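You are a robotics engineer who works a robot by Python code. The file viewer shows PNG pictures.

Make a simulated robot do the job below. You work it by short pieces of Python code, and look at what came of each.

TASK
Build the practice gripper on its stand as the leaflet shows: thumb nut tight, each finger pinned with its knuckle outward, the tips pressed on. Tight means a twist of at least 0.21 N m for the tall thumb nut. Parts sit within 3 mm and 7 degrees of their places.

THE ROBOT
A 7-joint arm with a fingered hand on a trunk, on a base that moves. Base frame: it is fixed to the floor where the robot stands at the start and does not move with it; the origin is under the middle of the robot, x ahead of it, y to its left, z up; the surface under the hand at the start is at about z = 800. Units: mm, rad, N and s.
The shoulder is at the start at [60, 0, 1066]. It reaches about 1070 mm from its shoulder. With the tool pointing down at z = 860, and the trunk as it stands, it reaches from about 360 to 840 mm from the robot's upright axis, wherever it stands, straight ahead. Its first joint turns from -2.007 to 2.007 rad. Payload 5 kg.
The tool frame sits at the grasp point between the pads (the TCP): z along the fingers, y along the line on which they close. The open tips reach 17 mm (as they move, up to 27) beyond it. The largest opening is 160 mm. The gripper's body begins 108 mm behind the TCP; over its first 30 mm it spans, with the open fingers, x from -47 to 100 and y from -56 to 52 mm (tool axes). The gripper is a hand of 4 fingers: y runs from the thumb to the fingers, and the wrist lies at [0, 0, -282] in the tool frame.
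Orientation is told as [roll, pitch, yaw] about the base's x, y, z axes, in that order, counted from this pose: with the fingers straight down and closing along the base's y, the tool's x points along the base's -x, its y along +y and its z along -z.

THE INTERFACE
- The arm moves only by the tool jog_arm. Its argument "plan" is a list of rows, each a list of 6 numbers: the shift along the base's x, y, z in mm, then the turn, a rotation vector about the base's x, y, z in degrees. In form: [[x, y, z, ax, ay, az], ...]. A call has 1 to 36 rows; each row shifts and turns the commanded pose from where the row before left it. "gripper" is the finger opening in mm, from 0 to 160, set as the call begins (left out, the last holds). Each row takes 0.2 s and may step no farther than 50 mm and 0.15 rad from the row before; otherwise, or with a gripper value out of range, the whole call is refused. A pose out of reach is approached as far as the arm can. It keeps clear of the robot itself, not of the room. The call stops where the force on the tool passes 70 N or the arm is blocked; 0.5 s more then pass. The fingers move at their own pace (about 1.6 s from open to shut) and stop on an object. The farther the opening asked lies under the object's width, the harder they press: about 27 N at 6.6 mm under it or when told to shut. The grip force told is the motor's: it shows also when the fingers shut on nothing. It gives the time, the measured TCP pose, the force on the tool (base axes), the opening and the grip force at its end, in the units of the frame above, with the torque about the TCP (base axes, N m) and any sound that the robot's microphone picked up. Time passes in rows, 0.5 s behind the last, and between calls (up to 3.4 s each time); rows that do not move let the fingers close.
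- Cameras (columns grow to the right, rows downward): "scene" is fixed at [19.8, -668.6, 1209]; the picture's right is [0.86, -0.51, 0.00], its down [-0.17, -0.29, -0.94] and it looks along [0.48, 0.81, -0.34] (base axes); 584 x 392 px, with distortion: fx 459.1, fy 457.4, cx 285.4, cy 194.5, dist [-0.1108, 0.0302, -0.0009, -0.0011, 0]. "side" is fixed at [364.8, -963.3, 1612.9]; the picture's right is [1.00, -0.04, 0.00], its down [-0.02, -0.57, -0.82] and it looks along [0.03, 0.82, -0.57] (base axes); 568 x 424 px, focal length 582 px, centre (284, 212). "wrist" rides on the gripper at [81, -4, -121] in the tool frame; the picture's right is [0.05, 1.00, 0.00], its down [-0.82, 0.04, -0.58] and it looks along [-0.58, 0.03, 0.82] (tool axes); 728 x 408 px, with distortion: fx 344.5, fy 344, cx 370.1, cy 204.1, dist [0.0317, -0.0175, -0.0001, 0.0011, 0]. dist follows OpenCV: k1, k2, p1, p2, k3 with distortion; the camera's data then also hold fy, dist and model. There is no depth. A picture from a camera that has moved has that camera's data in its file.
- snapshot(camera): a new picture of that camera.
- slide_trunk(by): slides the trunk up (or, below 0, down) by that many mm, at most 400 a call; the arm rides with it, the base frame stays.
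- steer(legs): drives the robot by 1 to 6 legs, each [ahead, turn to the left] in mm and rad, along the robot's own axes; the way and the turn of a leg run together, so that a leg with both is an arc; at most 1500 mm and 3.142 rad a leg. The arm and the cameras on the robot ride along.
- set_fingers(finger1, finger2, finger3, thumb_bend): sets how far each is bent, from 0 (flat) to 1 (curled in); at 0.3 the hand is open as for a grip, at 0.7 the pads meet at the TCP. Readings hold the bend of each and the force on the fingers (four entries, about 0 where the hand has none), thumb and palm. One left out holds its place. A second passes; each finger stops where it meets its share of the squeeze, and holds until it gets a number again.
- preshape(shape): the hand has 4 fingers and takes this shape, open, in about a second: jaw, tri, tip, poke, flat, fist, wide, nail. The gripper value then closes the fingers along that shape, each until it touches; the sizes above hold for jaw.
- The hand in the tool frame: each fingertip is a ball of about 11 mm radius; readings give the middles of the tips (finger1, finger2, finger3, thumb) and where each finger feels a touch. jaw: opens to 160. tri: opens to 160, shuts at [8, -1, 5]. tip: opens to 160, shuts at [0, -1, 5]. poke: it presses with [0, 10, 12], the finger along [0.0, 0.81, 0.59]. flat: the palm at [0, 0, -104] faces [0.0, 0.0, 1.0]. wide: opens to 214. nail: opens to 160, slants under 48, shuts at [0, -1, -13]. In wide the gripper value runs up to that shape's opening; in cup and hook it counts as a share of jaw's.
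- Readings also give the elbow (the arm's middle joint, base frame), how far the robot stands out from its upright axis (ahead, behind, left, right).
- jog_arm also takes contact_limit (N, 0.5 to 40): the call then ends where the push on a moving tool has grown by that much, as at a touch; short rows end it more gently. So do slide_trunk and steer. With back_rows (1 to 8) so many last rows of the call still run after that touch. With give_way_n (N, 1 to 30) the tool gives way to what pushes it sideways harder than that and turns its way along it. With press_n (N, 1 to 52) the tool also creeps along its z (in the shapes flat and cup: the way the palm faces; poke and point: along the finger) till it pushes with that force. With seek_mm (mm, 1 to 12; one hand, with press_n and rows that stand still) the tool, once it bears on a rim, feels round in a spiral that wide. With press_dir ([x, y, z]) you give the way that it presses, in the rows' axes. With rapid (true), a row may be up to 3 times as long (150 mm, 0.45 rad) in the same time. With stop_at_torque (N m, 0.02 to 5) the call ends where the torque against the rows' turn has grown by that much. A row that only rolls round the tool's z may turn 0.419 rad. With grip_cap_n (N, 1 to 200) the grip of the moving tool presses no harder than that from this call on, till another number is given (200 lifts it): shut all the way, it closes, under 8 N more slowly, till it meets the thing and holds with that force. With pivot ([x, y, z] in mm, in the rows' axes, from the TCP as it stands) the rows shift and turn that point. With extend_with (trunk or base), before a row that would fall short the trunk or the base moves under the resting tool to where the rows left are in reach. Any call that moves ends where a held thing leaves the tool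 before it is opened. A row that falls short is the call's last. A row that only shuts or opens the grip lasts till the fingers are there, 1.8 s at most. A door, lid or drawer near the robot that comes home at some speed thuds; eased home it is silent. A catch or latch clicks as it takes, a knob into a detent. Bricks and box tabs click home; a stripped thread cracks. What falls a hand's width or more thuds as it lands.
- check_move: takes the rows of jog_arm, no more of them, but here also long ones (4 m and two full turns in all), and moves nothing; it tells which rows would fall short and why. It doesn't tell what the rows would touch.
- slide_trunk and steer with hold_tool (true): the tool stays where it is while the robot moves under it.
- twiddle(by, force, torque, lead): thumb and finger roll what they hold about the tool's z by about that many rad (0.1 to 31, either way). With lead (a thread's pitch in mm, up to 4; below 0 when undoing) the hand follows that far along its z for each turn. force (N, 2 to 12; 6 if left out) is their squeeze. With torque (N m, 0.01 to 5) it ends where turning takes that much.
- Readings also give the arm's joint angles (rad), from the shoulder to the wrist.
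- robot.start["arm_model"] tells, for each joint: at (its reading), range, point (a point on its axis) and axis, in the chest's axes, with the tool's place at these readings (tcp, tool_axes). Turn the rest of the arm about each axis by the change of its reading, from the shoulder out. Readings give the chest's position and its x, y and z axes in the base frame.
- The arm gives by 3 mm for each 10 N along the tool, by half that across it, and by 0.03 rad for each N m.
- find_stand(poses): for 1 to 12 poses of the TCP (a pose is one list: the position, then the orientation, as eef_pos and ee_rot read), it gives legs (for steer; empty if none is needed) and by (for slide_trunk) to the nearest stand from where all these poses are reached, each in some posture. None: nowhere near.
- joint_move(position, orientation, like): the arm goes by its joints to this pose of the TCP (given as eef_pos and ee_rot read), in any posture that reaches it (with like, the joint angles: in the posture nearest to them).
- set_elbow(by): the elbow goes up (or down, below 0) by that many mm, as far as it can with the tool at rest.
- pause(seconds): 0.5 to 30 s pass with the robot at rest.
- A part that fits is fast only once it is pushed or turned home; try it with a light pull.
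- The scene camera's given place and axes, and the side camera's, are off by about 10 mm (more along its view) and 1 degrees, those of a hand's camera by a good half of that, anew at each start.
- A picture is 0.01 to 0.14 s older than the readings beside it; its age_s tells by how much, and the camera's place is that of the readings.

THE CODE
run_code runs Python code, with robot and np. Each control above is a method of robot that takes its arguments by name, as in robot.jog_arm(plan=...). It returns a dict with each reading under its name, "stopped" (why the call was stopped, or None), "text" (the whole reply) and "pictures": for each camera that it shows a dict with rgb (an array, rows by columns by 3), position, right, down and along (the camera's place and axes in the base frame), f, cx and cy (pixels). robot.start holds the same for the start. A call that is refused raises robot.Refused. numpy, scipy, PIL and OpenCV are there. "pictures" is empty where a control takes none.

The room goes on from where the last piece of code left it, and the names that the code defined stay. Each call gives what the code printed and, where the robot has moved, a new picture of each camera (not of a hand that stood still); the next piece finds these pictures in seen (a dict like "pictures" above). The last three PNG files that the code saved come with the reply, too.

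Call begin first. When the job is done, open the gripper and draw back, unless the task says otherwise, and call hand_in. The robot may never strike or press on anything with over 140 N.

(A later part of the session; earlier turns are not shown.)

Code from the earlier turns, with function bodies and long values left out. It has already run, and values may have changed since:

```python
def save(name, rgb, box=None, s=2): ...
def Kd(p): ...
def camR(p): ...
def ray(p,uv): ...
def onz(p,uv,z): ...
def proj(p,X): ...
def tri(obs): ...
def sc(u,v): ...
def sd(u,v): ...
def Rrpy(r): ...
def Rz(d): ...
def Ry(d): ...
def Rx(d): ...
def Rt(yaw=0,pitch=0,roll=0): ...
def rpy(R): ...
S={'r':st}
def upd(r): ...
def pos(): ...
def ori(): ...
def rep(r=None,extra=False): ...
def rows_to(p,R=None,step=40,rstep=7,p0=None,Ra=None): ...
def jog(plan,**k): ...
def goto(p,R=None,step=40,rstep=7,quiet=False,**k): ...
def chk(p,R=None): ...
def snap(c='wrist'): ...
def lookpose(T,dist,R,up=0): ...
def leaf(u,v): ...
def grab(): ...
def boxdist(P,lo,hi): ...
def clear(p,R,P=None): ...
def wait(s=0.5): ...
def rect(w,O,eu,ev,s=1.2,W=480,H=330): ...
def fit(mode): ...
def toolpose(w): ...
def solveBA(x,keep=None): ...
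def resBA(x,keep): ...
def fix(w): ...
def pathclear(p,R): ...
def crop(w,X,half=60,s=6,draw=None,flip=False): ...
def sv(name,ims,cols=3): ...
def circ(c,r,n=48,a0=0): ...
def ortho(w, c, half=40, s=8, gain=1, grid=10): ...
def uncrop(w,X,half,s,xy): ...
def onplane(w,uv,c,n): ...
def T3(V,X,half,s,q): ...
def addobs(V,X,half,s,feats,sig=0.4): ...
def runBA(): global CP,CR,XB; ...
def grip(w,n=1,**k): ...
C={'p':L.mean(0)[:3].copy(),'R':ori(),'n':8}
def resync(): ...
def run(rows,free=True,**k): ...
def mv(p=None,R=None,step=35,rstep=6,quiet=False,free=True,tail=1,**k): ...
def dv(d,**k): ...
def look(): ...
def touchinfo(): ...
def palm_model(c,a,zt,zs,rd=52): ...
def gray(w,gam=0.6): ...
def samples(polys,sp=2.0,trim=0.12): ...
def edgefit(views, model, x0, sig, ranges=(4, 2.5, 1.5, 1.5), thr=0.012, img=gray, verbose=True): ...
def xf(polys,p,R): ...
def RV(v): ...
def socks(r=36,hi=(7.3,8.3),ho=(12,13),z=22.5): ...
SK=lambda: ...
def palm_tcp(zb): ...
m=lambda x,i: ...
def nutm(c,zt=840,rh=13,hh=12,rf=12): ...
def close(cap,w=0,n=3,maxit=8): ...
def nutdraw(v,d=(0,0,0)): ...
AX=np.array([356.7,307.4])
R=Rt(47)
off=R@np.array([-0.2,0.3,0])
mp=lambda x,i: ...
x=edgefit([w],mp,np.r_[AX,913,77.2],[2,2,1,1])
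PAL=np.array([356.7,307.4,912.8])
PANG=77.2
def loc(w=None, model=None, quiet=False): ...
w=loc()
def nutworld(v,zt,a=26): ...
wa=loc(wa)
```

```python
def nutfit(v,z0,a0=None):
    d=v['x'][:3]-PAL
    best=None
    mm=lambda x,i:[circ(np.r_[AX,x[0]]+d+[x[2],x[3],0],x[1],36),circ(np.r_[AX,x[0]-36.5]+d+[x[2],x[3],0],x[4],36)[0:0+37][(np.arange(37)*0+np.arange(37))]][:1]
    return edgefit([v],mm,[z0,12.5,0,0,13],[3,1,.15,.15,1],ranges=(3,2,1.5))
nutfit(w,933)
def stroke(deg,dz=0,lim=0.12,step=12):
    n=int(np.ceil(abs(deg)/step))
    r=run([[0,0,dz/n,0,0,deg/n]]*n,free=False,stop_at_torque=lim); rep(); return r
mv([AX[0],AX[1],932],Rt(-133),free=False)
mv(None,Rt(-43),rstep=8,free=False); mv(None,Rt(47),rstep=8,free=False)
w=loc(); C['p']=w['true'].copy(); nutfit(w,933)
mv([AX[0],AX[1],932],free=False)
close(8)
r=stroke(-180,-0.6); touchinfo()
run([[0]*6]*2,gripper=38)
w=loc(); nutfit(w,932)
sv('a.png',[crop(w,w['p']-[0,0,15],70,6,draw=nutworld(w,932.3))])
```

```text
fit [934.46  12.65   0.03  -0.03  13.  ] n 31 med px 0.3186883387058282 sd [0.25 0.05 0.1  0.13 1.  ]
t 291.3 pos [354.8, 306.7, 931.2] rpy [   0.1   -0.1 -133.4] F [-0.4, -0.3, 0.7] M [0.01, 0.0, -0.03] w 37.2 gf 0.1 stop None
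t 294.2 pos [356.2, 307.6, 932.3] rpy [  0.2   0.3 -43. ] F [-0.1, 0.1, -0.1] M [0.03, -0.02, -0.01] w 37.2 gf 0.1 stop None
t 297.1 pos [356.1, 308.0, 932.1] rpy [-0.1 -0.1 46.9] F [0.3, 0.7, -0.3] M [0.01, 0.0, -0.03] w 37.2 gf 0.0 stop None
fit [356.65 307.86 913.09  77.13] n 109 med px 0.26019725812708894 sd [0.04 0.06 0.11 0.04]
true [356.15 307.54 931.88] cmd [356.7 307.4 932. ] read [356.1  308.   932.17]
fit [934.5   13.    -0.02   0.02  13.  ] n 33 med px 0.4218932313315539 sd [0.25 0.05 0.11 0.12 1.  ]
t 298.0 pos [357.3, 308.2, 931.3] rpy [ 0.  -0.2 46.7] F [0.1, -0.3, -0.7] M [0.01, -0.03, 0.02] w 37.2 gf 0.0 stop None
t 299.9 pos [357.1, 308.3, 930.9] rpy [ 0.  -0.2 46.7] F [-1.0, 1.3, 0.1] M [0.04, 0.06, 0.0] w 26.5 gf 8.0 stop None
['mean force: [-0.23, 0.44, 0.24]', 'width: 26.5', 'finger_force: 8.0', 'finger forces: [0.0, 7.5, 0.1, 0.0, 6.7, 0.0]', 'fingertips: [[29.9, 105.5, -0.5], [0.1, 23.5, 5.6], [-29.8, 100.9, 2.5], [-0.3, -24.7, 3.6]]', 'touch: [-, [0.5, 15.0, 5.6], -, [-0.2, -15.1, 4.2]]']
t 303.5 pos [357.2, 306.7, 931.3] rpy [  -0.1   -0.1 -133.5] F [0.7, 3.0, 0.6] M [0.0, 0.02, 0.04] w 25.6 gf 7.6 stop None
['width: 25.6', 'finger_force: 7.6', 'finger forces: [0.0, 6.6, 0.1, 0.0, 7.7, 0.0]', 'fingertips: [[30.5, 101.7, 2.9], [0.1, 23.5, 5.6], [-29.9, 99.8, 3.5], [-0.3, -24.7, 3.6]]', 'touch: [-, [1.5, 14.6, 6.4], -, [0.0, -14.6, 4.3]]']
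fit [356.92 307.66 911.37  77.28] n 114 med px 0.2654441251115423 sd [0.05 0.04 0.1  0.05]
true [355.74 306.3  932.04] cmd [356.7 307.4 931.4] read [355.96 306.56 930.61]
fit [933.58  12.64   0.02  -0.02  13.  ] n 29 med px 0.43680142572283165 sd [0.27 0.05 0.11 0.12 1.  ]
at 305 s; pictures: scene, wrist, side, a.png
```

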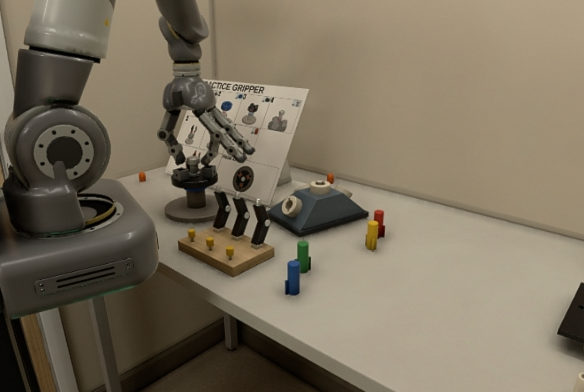

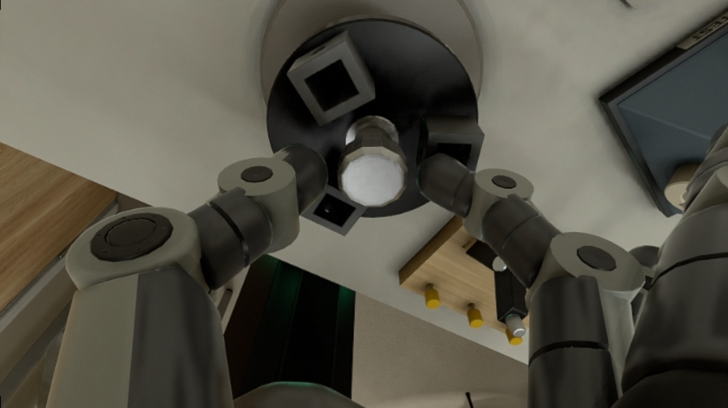

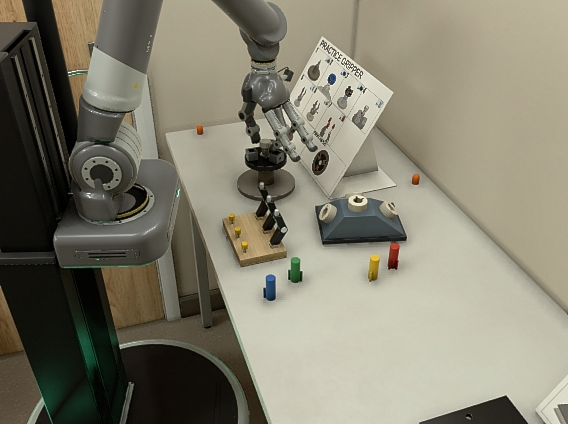

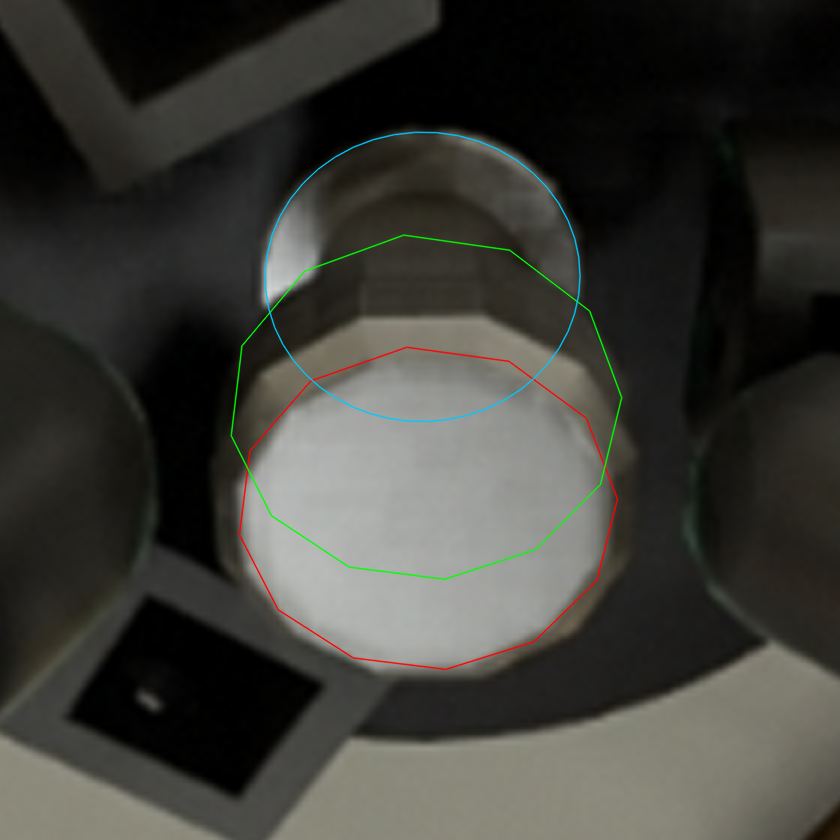

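```python
def back(yaw=47,z=931):
    y0=np.degrees(rpy(C['R'])[2])
    mv([AX[0],AX[1],z],Rt((y0+yaw)/2),rstep=8,free=False,quiet=True,tail=0); mv(None,Rt(yaw),rstep=8,free=False,quiet=True)
zt=933.6
for k in range(6):
    back(47,931)
    w=loc(quiet=True); C['p']=w['true'].copy(); mv([AX[0],AX[1],931.2],free=False,quiet=True)
    r=run([[0]*6]*3,gripper=0,grip_cap_n=8); r=run([[0]*6]*2)
    r=stroke(-180,-0.6)
    run([[0]*6]*2,gripper=38)
    w=loc(quiet=True); zt=nutfit(w,zt-0.7)[0]; print(w['x'],w['true'])
    if r['stopped']: break
sv('a.png',[crop(w,w['p']-[0,0,15],70,6,draw=nutworld(w,zt))])
```

```text
t 317.7 pos [356.1, 308.5, 932.0] rpy [  -0.1    0.2 -133.4] F [-0.6, 3.5, 0.0] M [0.03, 0.0, 0.04] w 25.5 gf 7.5 stop None
fit [932.97  12.67   0.23  -0.14  13.  ] n 32 med px 0.43355409292466984 sd [0.45 0.06 0.18 0.21 1.  ]
[356.45 307.41 912.3   78.21] [357.01 306.06 932.94]
t 333.1 pos [355.9, 307.3, 930.9] rpy [  -0.1   -0.2 -133.1] F [-1.2, -0.7, -1.9] M [-0.02, -0.05, 0.0] w 24.5 gf 7.8 stop None
fit [932.44  12.66   0.22  -0.13  13.  ] n 32 med px 0.4230608240476472 sd [0.42 0.06 0.17 0.2  1.  ]
[356.26 307.86 912.28  78.68] [356.8  307.81 932.28]
t 348.7 pos [356.1, 306.9, 932.9] rpy [  -0.3    0.2 -133.3] F [-1.1, 3.6, -0.1] M [0.0, -0.01, 0.06] w 25.2 gf 8.2 stop None
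fit [931.36  12.64  -0.48   0.21  13.  ] n 34 med px 0.4148052129369084 sd [0.67 0.08 0.27 0.31 1.  ]
[357.3  308.6  914.37  78.67] [356.   305.85 931.11]
t 363.3 pos [357.2, 306.6, 931.4] rpy [  -0.1   -0.1 -133.4] F [0.4, 0.9, 0.3] M [-0.02, -0.02, 0.06] w 24.9 gf 7.5 stop None
fit [931.33  12.61   0.04  -0.04  13.  ] n 29 med px 0.3890103742964291 sd [0.27 0.05 0.11 0.13 1.  ]
[356.01 307.3  913.76  77.65] [355.94 306.63 931.42]
t 378.2 pos [357.2, 307.3, 931.9] rpy [  -0.2    0.  -133.4] F [0.2, 6.2, -0.7] M [0.07, 0.01, 0.02] w 24.0 gf 7.7 stop None
fit [930.76  12.68   0.28  -0.15  13.  ] n 31 med px 0.3451070693806975 sd [0.49 0.06 0.2  0.23 1.  ]
[355.92 307.51 912.56  78.18] [356.98 307.41 932.29]
t 393.6 pos [356.2, 305.5, 934.7] rpy [  -0.1    0.1 -133.3] F [-0.1, -0.1, 2.3] M [-0.01, 0.0, 0.08] w 24.2 gf 8.5 stop stopped in row 15: the torque grew by the amount asked; the commanded pose is now the measured one
fit [930.79  12.59   0.1   -0.08  13.  ] n 30 med px 0.33497065179354385 sd [0.34 0.05 0.13 0.15 1.  ]
[356.35 307.17 912.28  81.17] [355.7  305.57 934.77]
at 396 s; pictures: scene, wrist, side, a.png
```

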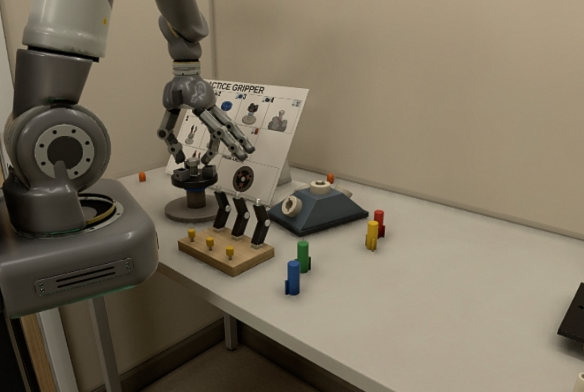

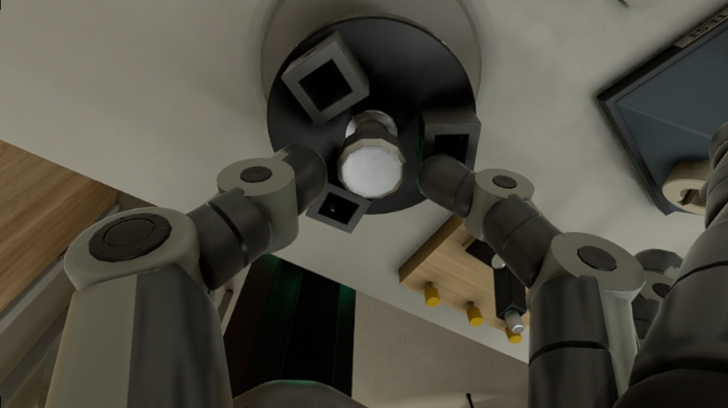

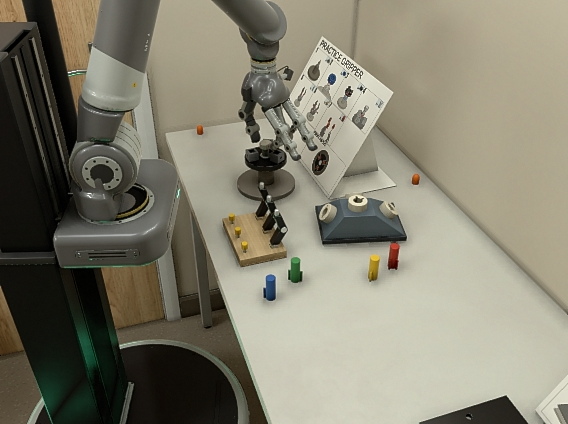

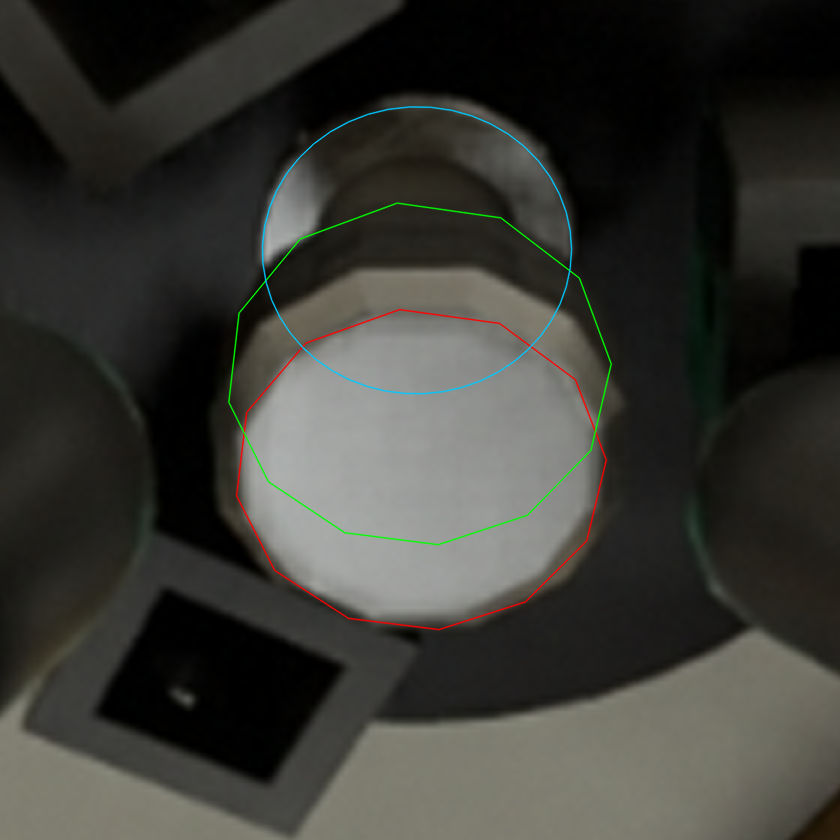

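```python
rep(extra=True)
dv([0,0,45],step=10)
print(S['r']['joint angles'],S['r']['trunk travel left (down, up)'])
mv(None,Rt(-43),rstep=6); print(S['r']['joint angles'],S['r']['trunk travel left (down, up)'])
mv(None,Rt(47),rstep=6); print(S['r']['joint angles'],S['r']['trunk travel left (down, up)'])
T=np.r_[AX,900]
R=Rt(77,-35); p=lookpose(T,235,R,up=12); print(p,pathclear(p,R)); chk(p,R)
```

```text
t 395.8 pos [356.1, 305.2, 934.3] rpy [  -0.1    0.1 -133.3] F [-0.2, -0.2, -0.8] M [0.02, -0.02, 0.02] w 37.3 gf 0.1 stop None
clock: 395.8
eef_pos: [356.1, 305.2, 934.3]
ee_rot: [-0.001, 0.002, -2.326]
force: [-0.2, -0.2, -0.8]
mean force: [0.54, -0.24, -0.16]
moment: [0.02, -0.02, 0.02]
width: 37.3
finger_force: 0.1
shape: tip
bend: [0.02, 0.61, 0.01, 0.61]
finger forces: [0.0, 0.1, 0.1, 0.0, 0.0, 0.0]
fingertips: [[29.9, 124.1, -14.6], [-0.1, 29.8, 7.0], [-30.1, 125.7, -15.9], [0.2, -31.5, 4.2]]
joint angles: [-0.068, 0.227, 0.803, 2.122, -0.482, 1.018, 1.477]
elbow: [170.3, 37.4, 1440.9]
trunk travel left (down, up): [-678.0, 312.0]
robot x, y, heading: [2.8, -0.3, 0.003]
stands out: [485.0, 302.0, 393.0, 345.0]
chest position: [-0.5, 0.3, 1067.5]
chest axes: [[1.0, 0.0, 0.0], [0.0, 1.0, -0.0002], [0.0, 0.0002, 1.0]]
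t 397.2 pos [357.4, 305.6, 979.2] rpy [  -0.1    0.1 -133.3] F [-0.6, -0.1, 0.7] M [0.0, 0.0, -0.01] w 37.3 gf 0.1 stop None
[-0.038, 0.143, 0.817, 2.068, -0.435, 1.147, 1.361] [-678.0, 312.0]
t 400.8 pos [357.6, 305.1, 978.7] rpy [  0.   -0.1 -43.1] F [-1.0, 0.3, -0.2] M [0.02, 0.02, 0.03] w 37.3 gf 0.0 stop None
[0.145, 0.185, 1.026, 2.066, -0.504, 1.157, -0.157] [-678.0, 312.0]
t 404.4 pos [356.1, 304.6, 979.6] rpy [-0.3 -0.2 47. ] F [-0.3, 0.8, -0.7] M [-0.02, -0.07, 0.01] w 37.3 gf 0.1 stop None
[0.372, 0.316, 1.328, 2.068, -0.696, 1.203, -1.581] [-678.0, 312.0]
[341.27 228.69 937.08] 102.10279020824407
would fall short: row 3 (row 3: joint 4 at its end (1 is at the shoulder); short by 15.0 mm and 0.14 rad; the last pose is in reach with the trunk moved by -100.0 mm; with extend_with the robot looks for a place from which the rows are in reach)
fingertips at the last pose, as now bent (base frame): [[213.0, 225.0, 932.0], [314.0, 240.0, 931.0], [223.0, 273.0, 967.0], [373.0, 225.0, 933.0]]
at 404 s; pictures: scene, wrist, side
```

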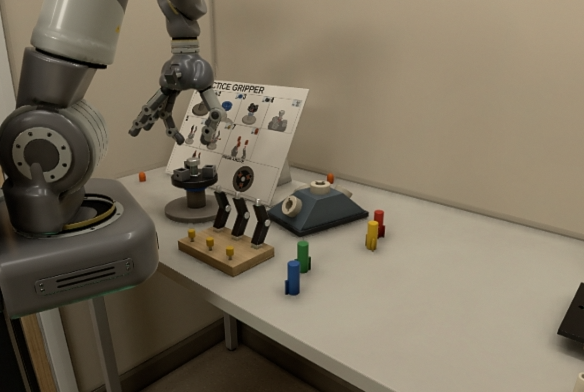

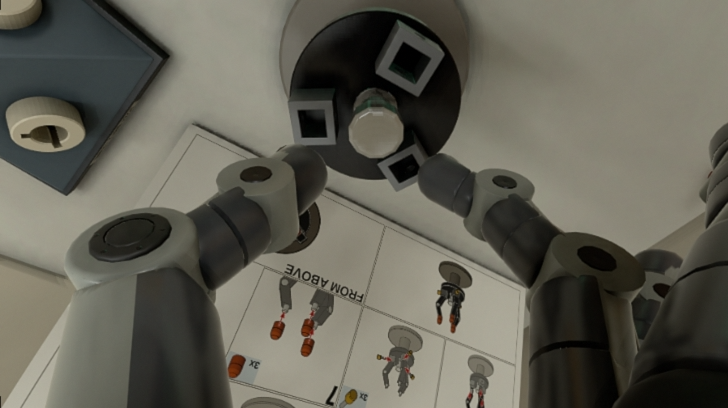

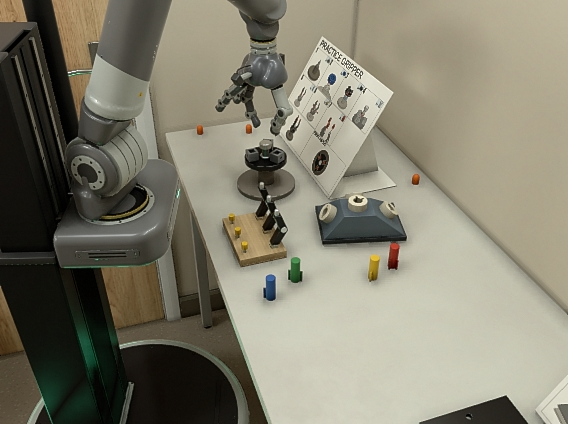

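```python
R=Rt(-41,-35); p=lookpose(T,215,R,up=10); print(p,pathclear(p,R)); chk(p,R)
mv([330,330,985],Rt(-41)); r=mv([p[0],p[1],975],R); r=mv(p,R,step=15)
w=look()
m=lambda x,i: xf(SK(),x[:3],Rz(x[3]))
x=edgefit([w],m,np.r_[PAL,81],[2,2,2,3]); w['x']=x
def nutm2(c,zt,a=26): return [circ([c[0],c[1],zt],12.7,12,a),circ([c[0],c[1],zt-14],14.8,12,a),circ([c[0],c[1],zt-36.5],13)]
sv('a.png',[crop(w,T,70,6),crop(w,T,70,6,draw=m(x,0)+nutm2(x,930.8+x[2]-912.8)+[circ(x[:3]-[0,0,22.5],12.1,6,x[3])])],2)
```

```text
[308.48 346.45 928.44] 83.42989913715307
every row is in reach
fingertips at the last pose, as now bent (base frame): [[365.0, 463.0, 924.0], [331.0, 367.0, 923.0], [402.0, 432.0, 958.0], [289.0, 322.0, 925.0]]
t 407.7 pos [330.7, 331.3, 985.3] rpy [ -0.1  -0.4 -41.3] F [1.0, 1.2, 0.7] M [0.01, 0.01, -0.01] w 37.3 gf 0.1 stop None
t 409.5 pos [307.9, 348.4, 975.2] rpy [  0.2 -35.1 -41.3] F [-0.7, 0.1, -0.3] M [-0.04, 0.0, -0.02] w 37.3 gf 0.0 stop None
t 410.7 pos [306.8, 347.4, 928.2] rpy [  0.1 -35.1 -41.2] F [0.0, 0.3, 0.1] M [-0.04, 0.04, 0.02] w 37.3 gf 0.0 stop None
fit [357.98 306.74 912.66  81.59] n 68 med px 0.282415795092851 sd [0.41 0.33 0.24 0.15]
at 411 s; pictures: scene, wrist, side, a.png
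```

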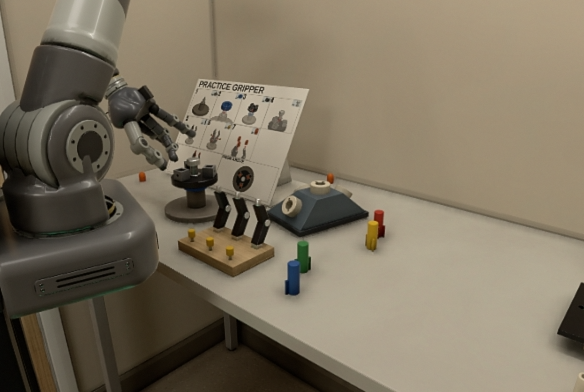

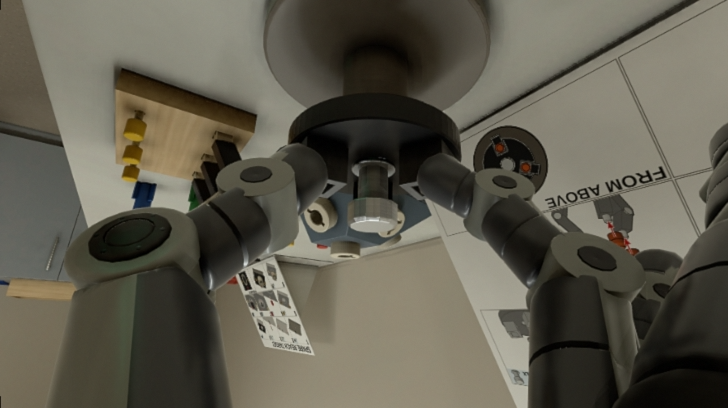

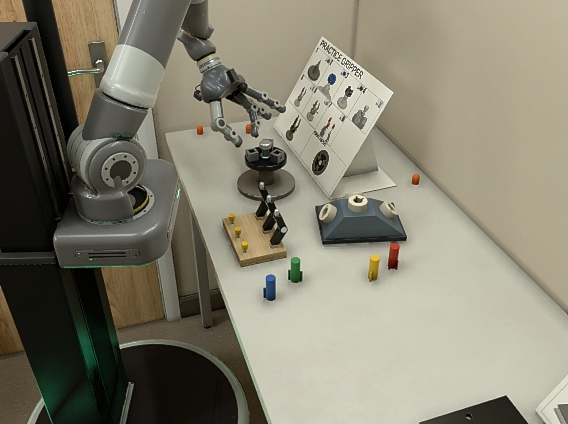

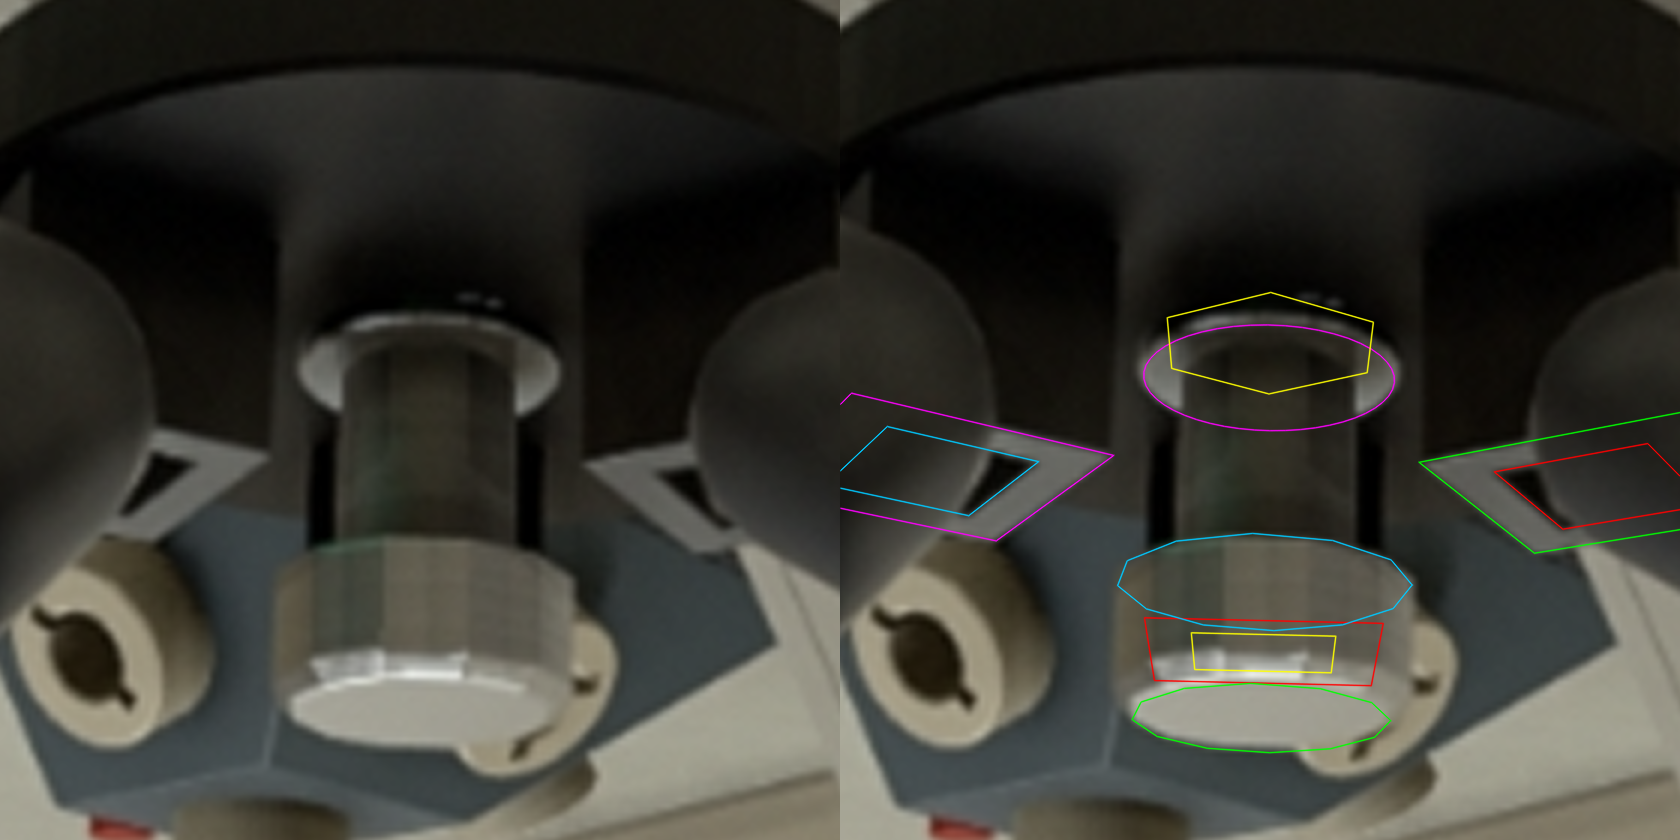

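```python
wb=dict(w); wb['rgb']=(255*(w['rgb']/255.)**0.45).astype(np.uint8)
sv('b.png',[crop(wb,np.r_[AX,893],35,12)])
mv([p[0],p[1],975],R,step=15); mv([AX[0],AX[1],980],Rt(17),rstep=4)
PANG=81.3
mv([AX[0],AX[1],945],step=10)
w=loc(); C['p']=w['true'].copy(); mv([AX[0],AX[1],935],free=False,step=4)
w=loc(); C['p']=w['true'].copy(); mv([AX[0],AX[1],930.8],free=False,step=1,contact_limit=3)
w=loc(); nutfit(w,930.5)
close(15)
for k in range(9):
    r=stroke(-10,0,lim=0.2,step=2.5); 
    if r['stopped'] or abs(r['moment'][2])>0.15: break
touchinfo()
```

```text
t 412.7 pos [306.3, 345.8, 973.4] rpy [  0.  -35.  -41.1] F [1.1, -0.6, 0.2] M [0.05, 0.03, 0.0] w 37.3 gf 0.1 stop None
t 416.6 pos [357.1, 306.9, 981.7] rpy [ 0.2  0.1 17.1] F [0.8, 0.6, -0.9] M [-0.02, -0.01, -0.01] w 37.3 gf 0.0 stop None
t 417.8 pos [357.6, 307.1, 945.8] rpy [ 0.2  0.1 17.1] F [0.2, 0.0, 0.3] M [0.01, 0.01, 0.01] w 37.3 gf 0.0 stop None
fit [357.34 307.16 912.54  81.39] n 88 med px 0.1944212151911254 sd [0.06 0.04 0.15 0.05]
true [356.89 306.94 946.25] cmd [356.85 307.35 945.13] read [357.53 306.7  945.98]
t 419.2 pos [357.0, 308.4, 933.2] rpy [ 0.2  0.1 17.1] F [0.6, -0.8, 0.2] M [0.01, -0.03, 0.01] w 37.3 gf 0.0 stop None
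fit [356.23 307.51 911.89  81.44] n 92 med px 0.277953965449835 sd [0.05 0.04 0.13 0.06]
true [357.36 308.2  934.28] cmd [356.7 307.4 935. ] read [356.89 308.31 933.38]
t 420.9 pos [355.1, 307.5, 930.9] rpy [ 0.2  0.1 17.1] F [0.5, 0.5, 0.4] M [0.03, 0.0, 0.03] w 37.7 gf 0.0 stop None
fit [356.3  307.88 913.44  81.4 ] n 94 med px 0.26539939373616667 sd [0.06 0.04 0.12 0.05]
true [355.93 307.34 930.76] cmd [356.7 307.4 930.8] read [355.54 307.82 931.39]
fit [930.34  12.98   0.03  -0.08  13.  ] n 31 med px 0.4113671018609201 sd [0.27 0.05 0.15 0.08 1.  ]
t 422.7 pos [355.7, 307.1, 929.8] rpy [-0.1  0.2 16.8] F [-1.4, -1.5, 0.5] M [-0.23, -0.01, -0.18] w 27.8 gf 15.7 stop None
['mean force: [-1.25, -0.57, 0.25]', 'width: 27.8', 'finger_force: 15.7', 'finger forces: [0.1, 12.8, 0.0, 0.0, 15.2, 0.0]', 'fingertips: [[29.7, 114.4, -7.0], [0.1, 22.1, 5.7], [-30.2, 113.4, -7.0], [0.0, -27.5, 3.9]]', 'touch: [-, [-0.5, 14.9, 6.0], -, [-6.6, -31.5, 17.1]]']
t 424.0 pos [355.5, 307.3, 929.5] rpy [ 0.1  0.4 11.7] F [-2.5, -0.7, -0.1] M [-0.02, 0.04, 0.08] w 25.5 gf 15.3 stop stopped in row 4: the torque grew by the amount asked; the commanded pose is now the measured one
['width: 25.5', 'finger_force: 15.3', 'finger forces: [0.1, 13.3, 0.0, 0.0, 12.0, 0.1]', 'fingertips: [[30.0, 95.9, 3.5], [-0.2, 20.5, 5.9], [-29.8, 97.4, 2.2], [-0.1, -25.5, 4.1]]', 'touch: [-, [-0.8, 15.4, 5.6], -, [-2.8, -14.6, 3.4]]', 'stopped in row 4: the torque grew by the amount asked; the commanded pose is now the measured one']
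at 424 s; pictures: scene, wrist, side, b.png
```

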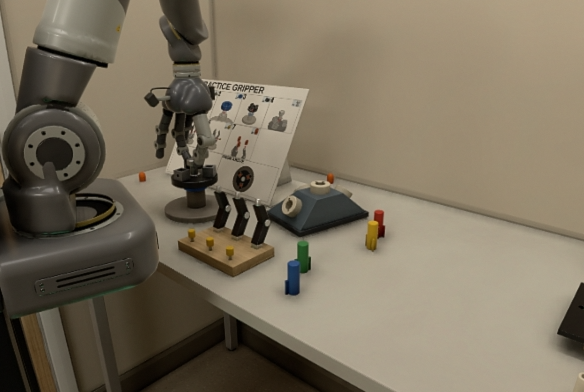

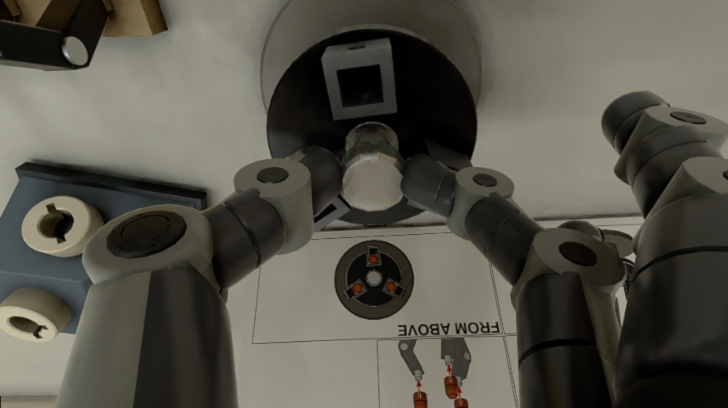

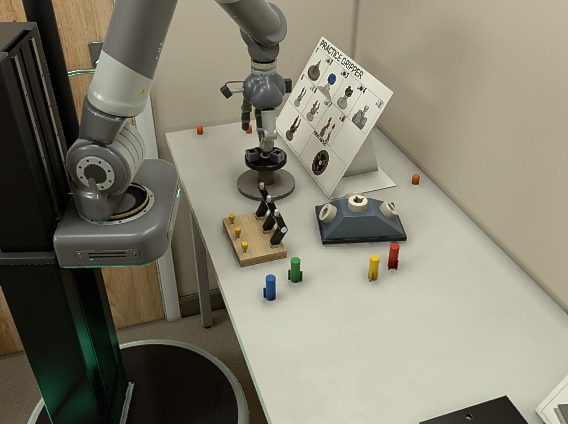

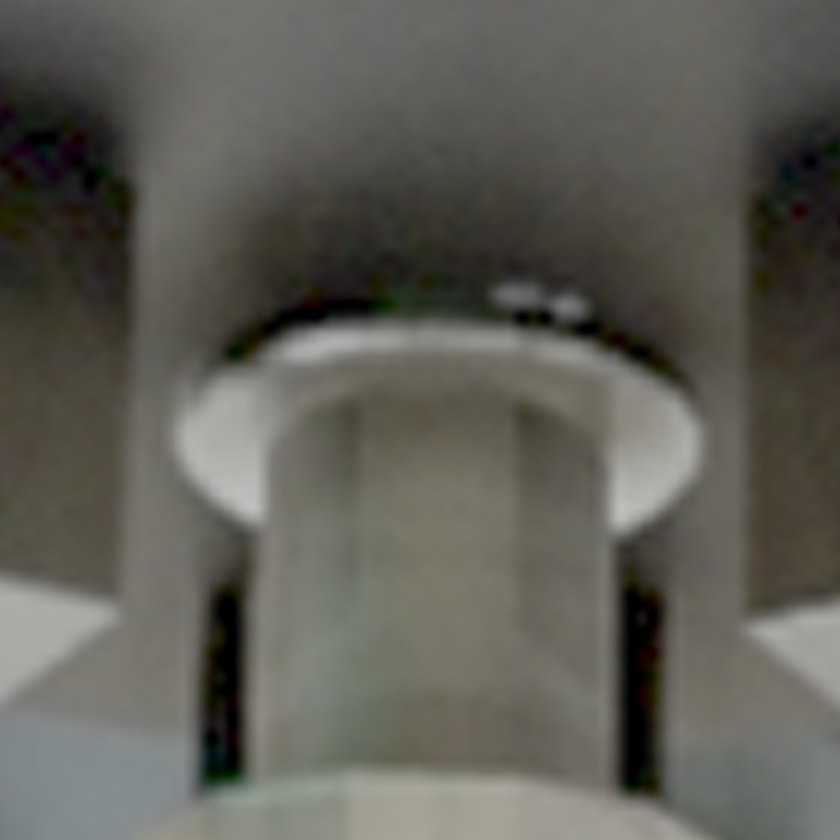

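```python
run([[0]*6]*2,gripper=38)
dv([0,0,3],free=False)
mv([AX[0],AX[1],933],Rt(10),free=False,rstep=2)
w=loc(); C['p']=w['true'].copy(); PANG=w['x'][3]; mv([AX[0],AX[1],932.2],free=False,step=1)
w=loc(); nutfit(w,930.5); wA=w
close(18)
def brief():
    r=S['r']; t=[l for l in r['text'].split('\n') if l.startswith('touch') or l.startswith('sound') or 'hear' in l]
    print('yaw %.1f'%np.degrees(r['ee_rot'][2]),'z',r['eef_pos'][2],'F',r['force'],'M',r['moment'],'w',r['width'],t,(r['stopped'] or '')[:40])
for k in range(12):
    r=run([[0,0,0,0,0,-1.5]]*4+[[0]*6]*2,free=False,stop_at_torque=0.25); brief()
    if r['stopped'] or abs(r['moment'][2])>0.2: break
```

```text
t 426.5 pos [355.4, 306.9, 933.2] rpy [ 0.1  0.3 11.4] F [-0.4, 0.3, 0.9] M [-0.01, 0.04, -0.02] w 39.2 gf 0.1 stop None
t 427.3 pos [357.1, 306.6, 933.2] rpy [-0.3  0.   9.8] F [0.1, 0.0, 1.0] M [0.02, 0.03, -0.01] w 38.3 gf 0.0 stop None
fit [356.82 307.3  912.58  82.32] n 88 med px 0.18129156464713522 sd [0.06 0.03 0.13 0.05]
true [357.38 307.21 934.11] cmd [356.7 307.4 933. ] read [357.5  307.1  933.89]
t 428.7 pos [355.3, 309.2, 932.5] rpy [-0.3  0.1  9.8] F [-0.4, -0.2, 0.0] M [0.0, -0.05, 0.01] w 38.3 gf 0.0 stop None
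fit [356.32 308.38 912.61  82.34] n 94 med px 0.2296282862601266 sd [0.06 0.03 0.12 0.05]
true [356.17 307.62 932.02] cmd [356.7 307.4 932.2] read [355.79 308.6  931.82]
fit [930.47  13.05   0.03  -0.22  13.  ] n 28 med px 0.4381416003249773 sd [0.27 0.05 0.15 0.07 1.  ]
t 431.1 pos [356.7, 306.6, 932.3] rpy [-0.3  0.2  9.7] F [-0.2, -1.3, -0.5] M [-0.01, 0.0, 0.0] w 26.5 gf 18.5 stop None
['mean force: [-0.1, -0.15, 0.06]', 'width: 26.5', 'finger_force: 18.5', 'finger forces: [0.0, 15.2, 0.0, 0.0, 15.7, 0.0]', 'fingertips: [[30.5, 104.8, -0.1], [0.6, 22.3, 5.4], [-30.2, 103.0, 2.8], [0.2, -24.9, 3.9]]', 'touch: [-, [0.6, 14.8, 5.8], -, [-0.7, -14.9, 4.5]]']
yaw 4.3 z 931.2 F [-0.1, -0.7, 0.5] M [-0.01, 0.02, 0.23] w 26.1 ['touch: [-, [0.2, 14.5, 6.7], -, [-0.3, -15.4, 4.1]]'] stopped in row 5: the torque grew by the
at 433 s; pictures: scene, wrist, side
```

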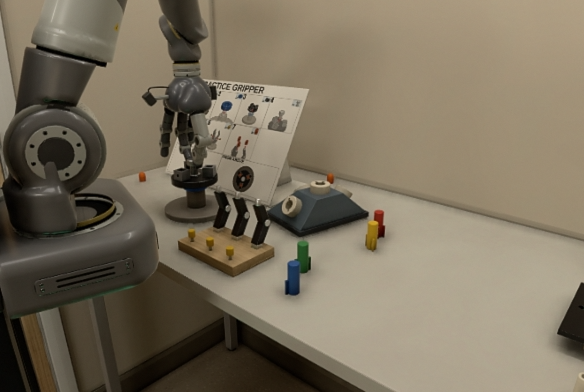

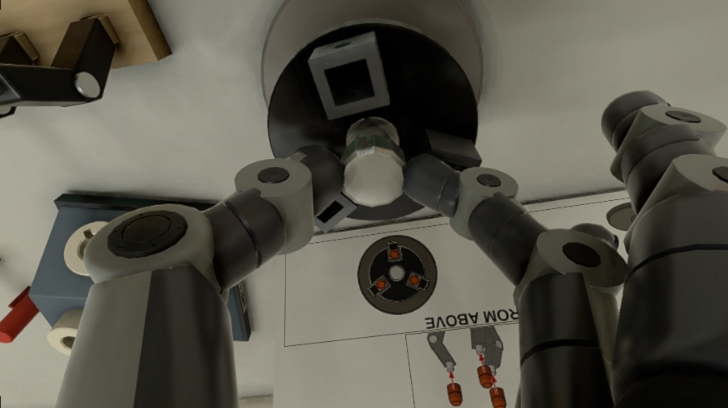

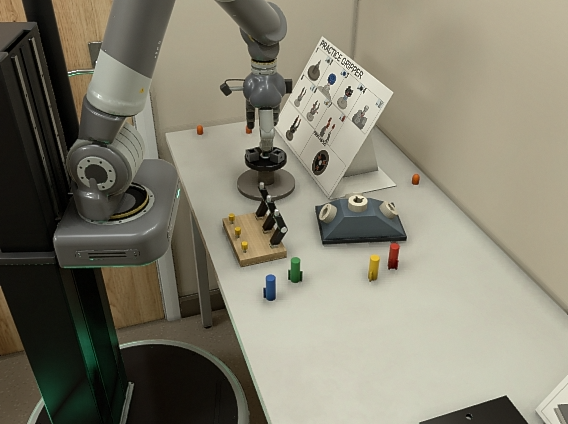

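```python
def avgM(n=6):
    L=[]
    for i in range(n): r=wait(0.5); L.append(r['moment']+r['force'])
    return np.mean(L,0)
print(avgM())
w=loc()
sv('a.png',[crop(v,v['p']-[0,0,15],120,3.5,draw=mp(v['x'],0)) for v in (wA,w)],2)
```

```text
[ 0.02  0.01  0.21 -0.23 -0.43  0.43]
fit [356.92 307.2  913.18  82.18] n 82 med px 0.17442947988162508 sd [0.05 0.03 0.13 0.05]
true [356.82 307.42 931.11] cmd [357.7 306.9 931.2] read [357.04 307.23 931.49]
at 436 s; pictures: scene, wrist, side, a.png
```

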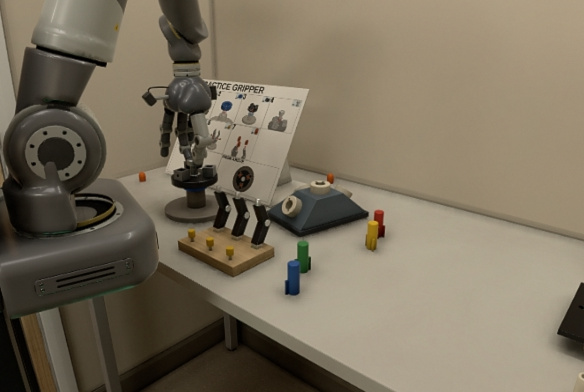

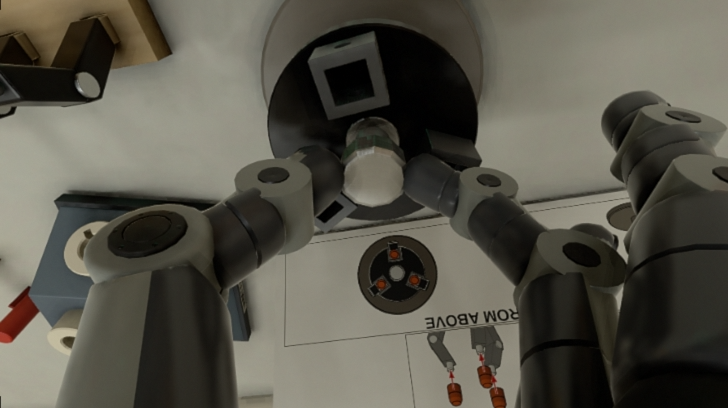

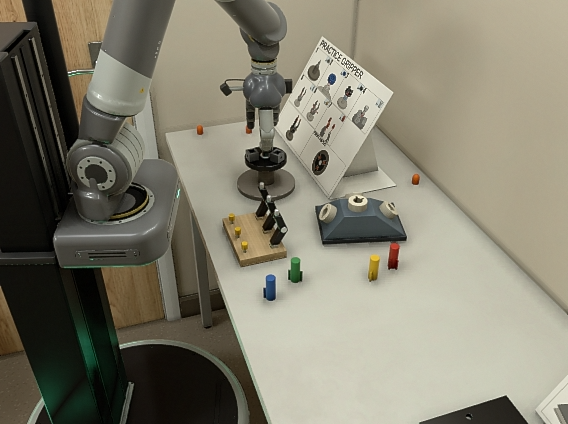

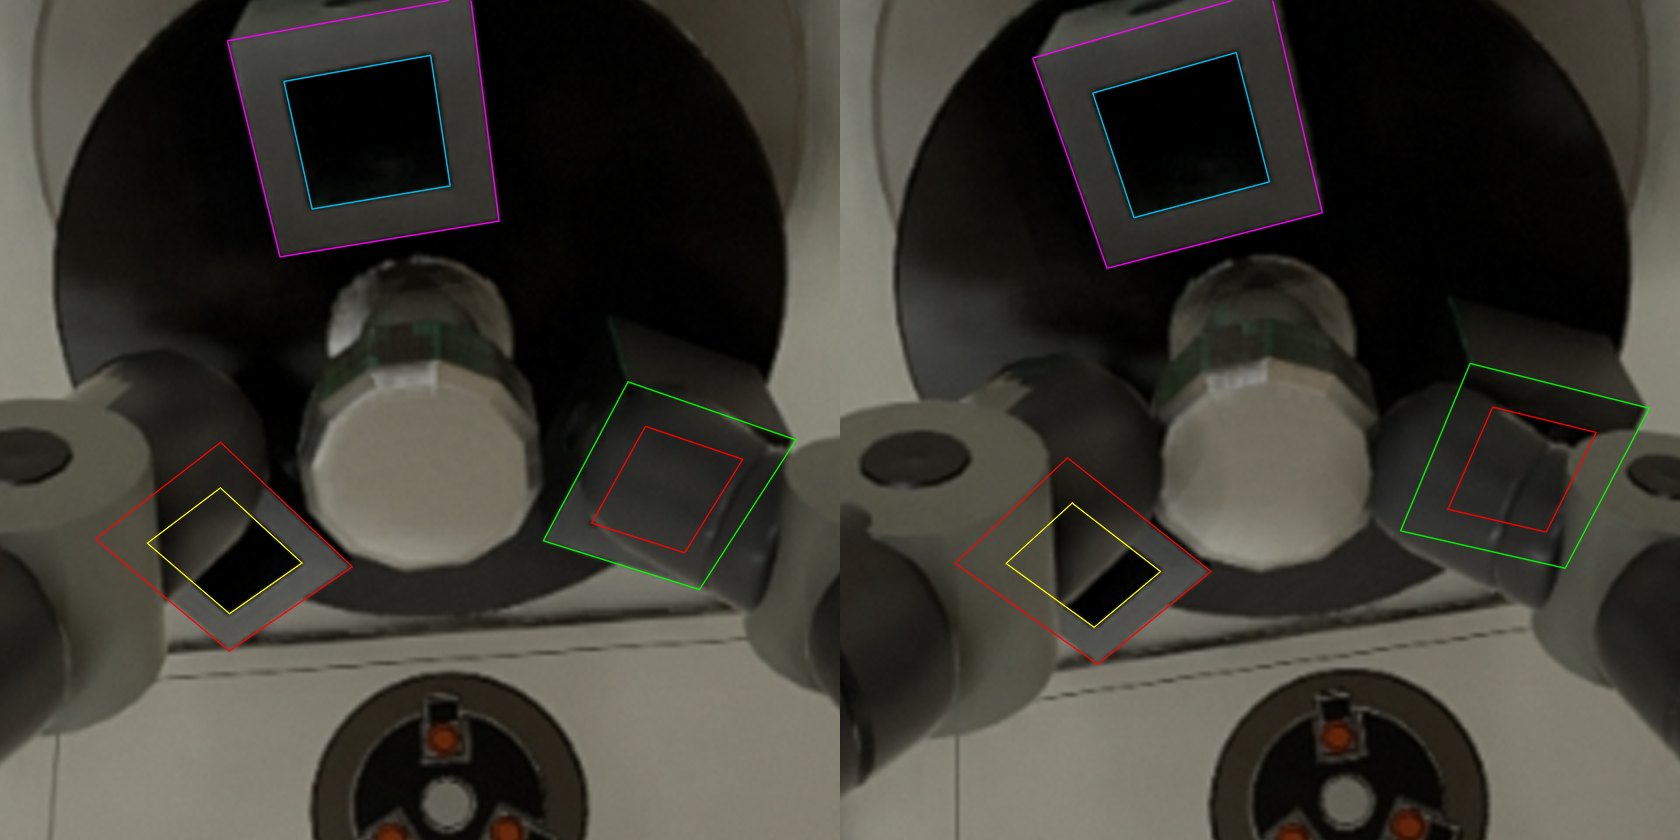

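```python
C['p']=w['true'].copy()
r=run([[0,0,0.25,0,0,1.5]]*4+[[0]*6]*2,free=False); brief()
for k in range(4):
    r=run([[0,0,0.04,0,0,2.5]]*4+[[0]*6]*1,free=False,stop_at_torque=0.3); brief()
    if r['stopped']: break
run([[0]*6]*2,gripper=42); dv([0,0,40],step=8)
upd(robot.preshape(shape='jaw')); grip(126)
mv([AX[0],AX[1],950],Rt(22.2),rstep=4)
w=loc(); C['p']=w['true'].copy()
mv([AX[0],AX[1],905],step=8,contact_limit=4); w=loc(); C['p']=w['true'].copy()
mv([AX[0],AX[1],889],step=4,contact_limit=4); w=loc()
```

```text
yaw 9.5 z 931.6 F [0.1, -1.0, -0.1] M [-0.02, 0.02, -0.16] w 26.1 ['touch: [-, [0.6, 15.4, 6.1], -, [-1.0, -14.9, 4.9]]'] 
yaw 19.4 z 930.6 F [-0.9, -1.0, -1.2] M [-0.01, -0.03, -0.27] w 26.1 ['touch: [-, [0.0, 15.2, 6.3], -, [-0.5, -15.4, 5.0]]'] 
yaw 29.7 z 930.8 F [-0.1, 0.0, 0.0] M [-0.02, -0.02, -0.05] w 26.0 ['touch: [-, [0.1, 15.3, 5.5], -, [0.1, -15.1, 5.3]]'] 
yaw 40.1 z 930.9 F [1.4, 1.9, 0.6] M [0.01, -0.02, -0.03] w 25.6 ['touch: [-, [-0.7, 14.2, 6.5], -, [-0.2, -15.0, 5.3]]'] 
yaw 49.8 z 930.9 F [1.2, 3.8, 0.2] M [-0.02, -0.04, 0.01] w 25.6 ['touch: [-, [0.7, 14.8, 6.3], -, [0.3, -14.3, 4.0]]'] 
t 445.4 pos [356.4, 308.6, 971.7] rpy [-0.3  0.1 49.8] F [0.3, -0.2, -0.1] M [-0.02, -0.03, 0.0] w 41.6 gf 0.1 stop None
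t 450.0 pos [355.2, 306.9, 950.0] rpy [-0.1  0.3 21.9] F [-0.9, -1.1, -0.8] M [-0.04, -0.01, 0.05] w 124.7 gf 0.0 stop None
fit [356.62 306.66 912.28  82.04] n 141 med px 0.14661041177781298 sd [0.05 0.03 0.1  0.04]
true [356.42 306.68 950.18] cmd [356.2  307.23 950.  ] read [356.33 305.94 949.66]
t 452.7 pos [355.9, 308.7, 904.1] rpy [-0.1  0.3 21.9] F [-0.4, -0.1, 0.5] M [-0.04, 0.03, -0.02] w 124.7 gf 0.0 stop None
fit [355.82 308.35 912.76  82.11] n 139 med px 0.19972810417214165 sd [0.04 0.03 0.07 0.04]
true [356.8  307.64 905.06] cmd [356.5  307.72 904.78] read [355.93 308.58 905.02]
t 454.7 pos [356.2, 306.7, 888.5] rpy [ 0.   0.3 22. ] F [0.0, -0.1, -0.2] M [0.01, 0.02, 0.01] w 124.7 gf 0.1 stop None
fit [356.91 307.39 912.31  82.08] n 137 med px 0.25158145052613157 sd [0.05 0.03 0.06 0.04]
true [356.69 307.54 889.08] cmd [356.6  307.26 888.9 ] read [356.9  307.53 888.58]
at 455 s; pictures: scene, wrist, side
```

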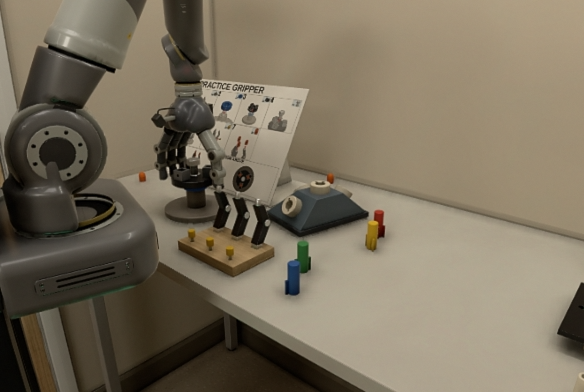

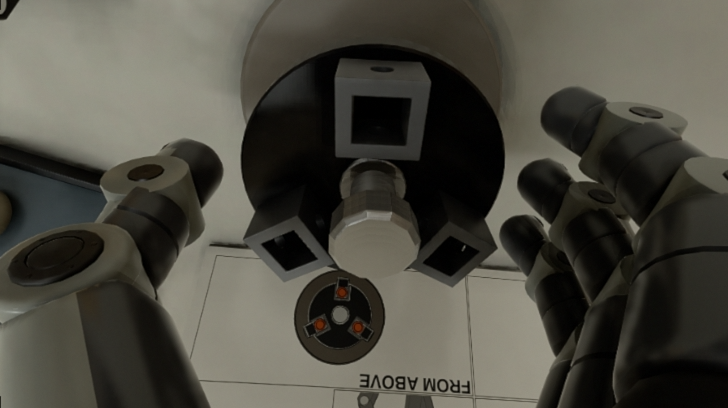

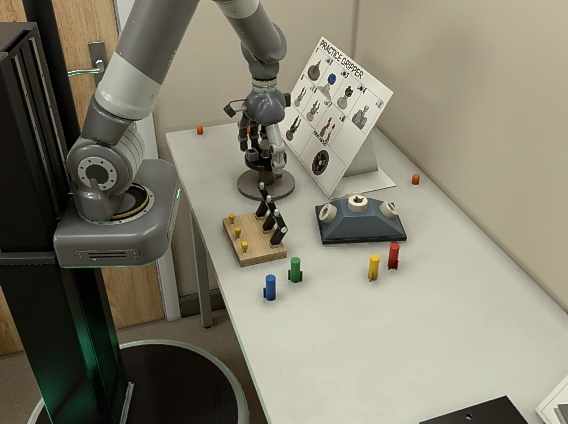

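```python
close(10,n=4)
print(avgM(3))
for k in range(8):
    r=run([[0,0,0,0,0,-0.5]]*2+[[0]*6],free=False,stop_at_torque=0.15)
    w=loc(quiet=True); PANG=w['x'][3]; print('palm',w['x'],'M',avgM(2))
    if r['stopped'] or PANG<77.4: break
```

```text
t 457.5 pos [356.4, 307.0, 888.5] rpy [ 0.1  0.2 22. ] F [0.2, 1.2, 0.5] M [0.03, 0.01, -0.05] w 92.7 gf 9.4 stop None
['mean force: [-0.11, 0.33, 0.03]', 'width: 92.7', 'finger_force: 9.4', 'finger forces: [2.7, 4.3, 3.4, 0.1, 10.2, 0.1]', 'fingertips: [[29.5, 53.3, 7.1], [0.3, 61.4, 5.9], [-30.2, 53.0, 5.8], [0.0, -63.3, 4.2]]', 'touch: [[27.2, 46.1, 6.0], [-1.1, 53.5, 6.4], [-26.1, 45.5, 5.8], [-0.6, -52.9, 3.3]]']
[ 0.04  0.01 -0.   -0.1  -0.07  0.3 ]
palm [356.59 307.72 912.22  81.24] M [ 0.01  0.   -0.01 -0.45 -0.05  0.25]
palm [356.   307.06 912.84  80.36] M [ 0.01  0.    0.01 -0.7  -0.8   0.5 ]
palm [356.51 307.33 912.24  79.34] M [ 0.    0.01  0.01 -0.3  -0.2   0.55]
palm [355.77 307.93 912.45  78.  ] M [ 0.01 -0.03  0.01 -0.35 -0.1   0.85]
palm [356.11 307.26 912.96  77.1 ] M [-0.04  0.01  0.    0.   -0.45  0.5 ]
at 470 s; pictures: scene, wrist, side
```

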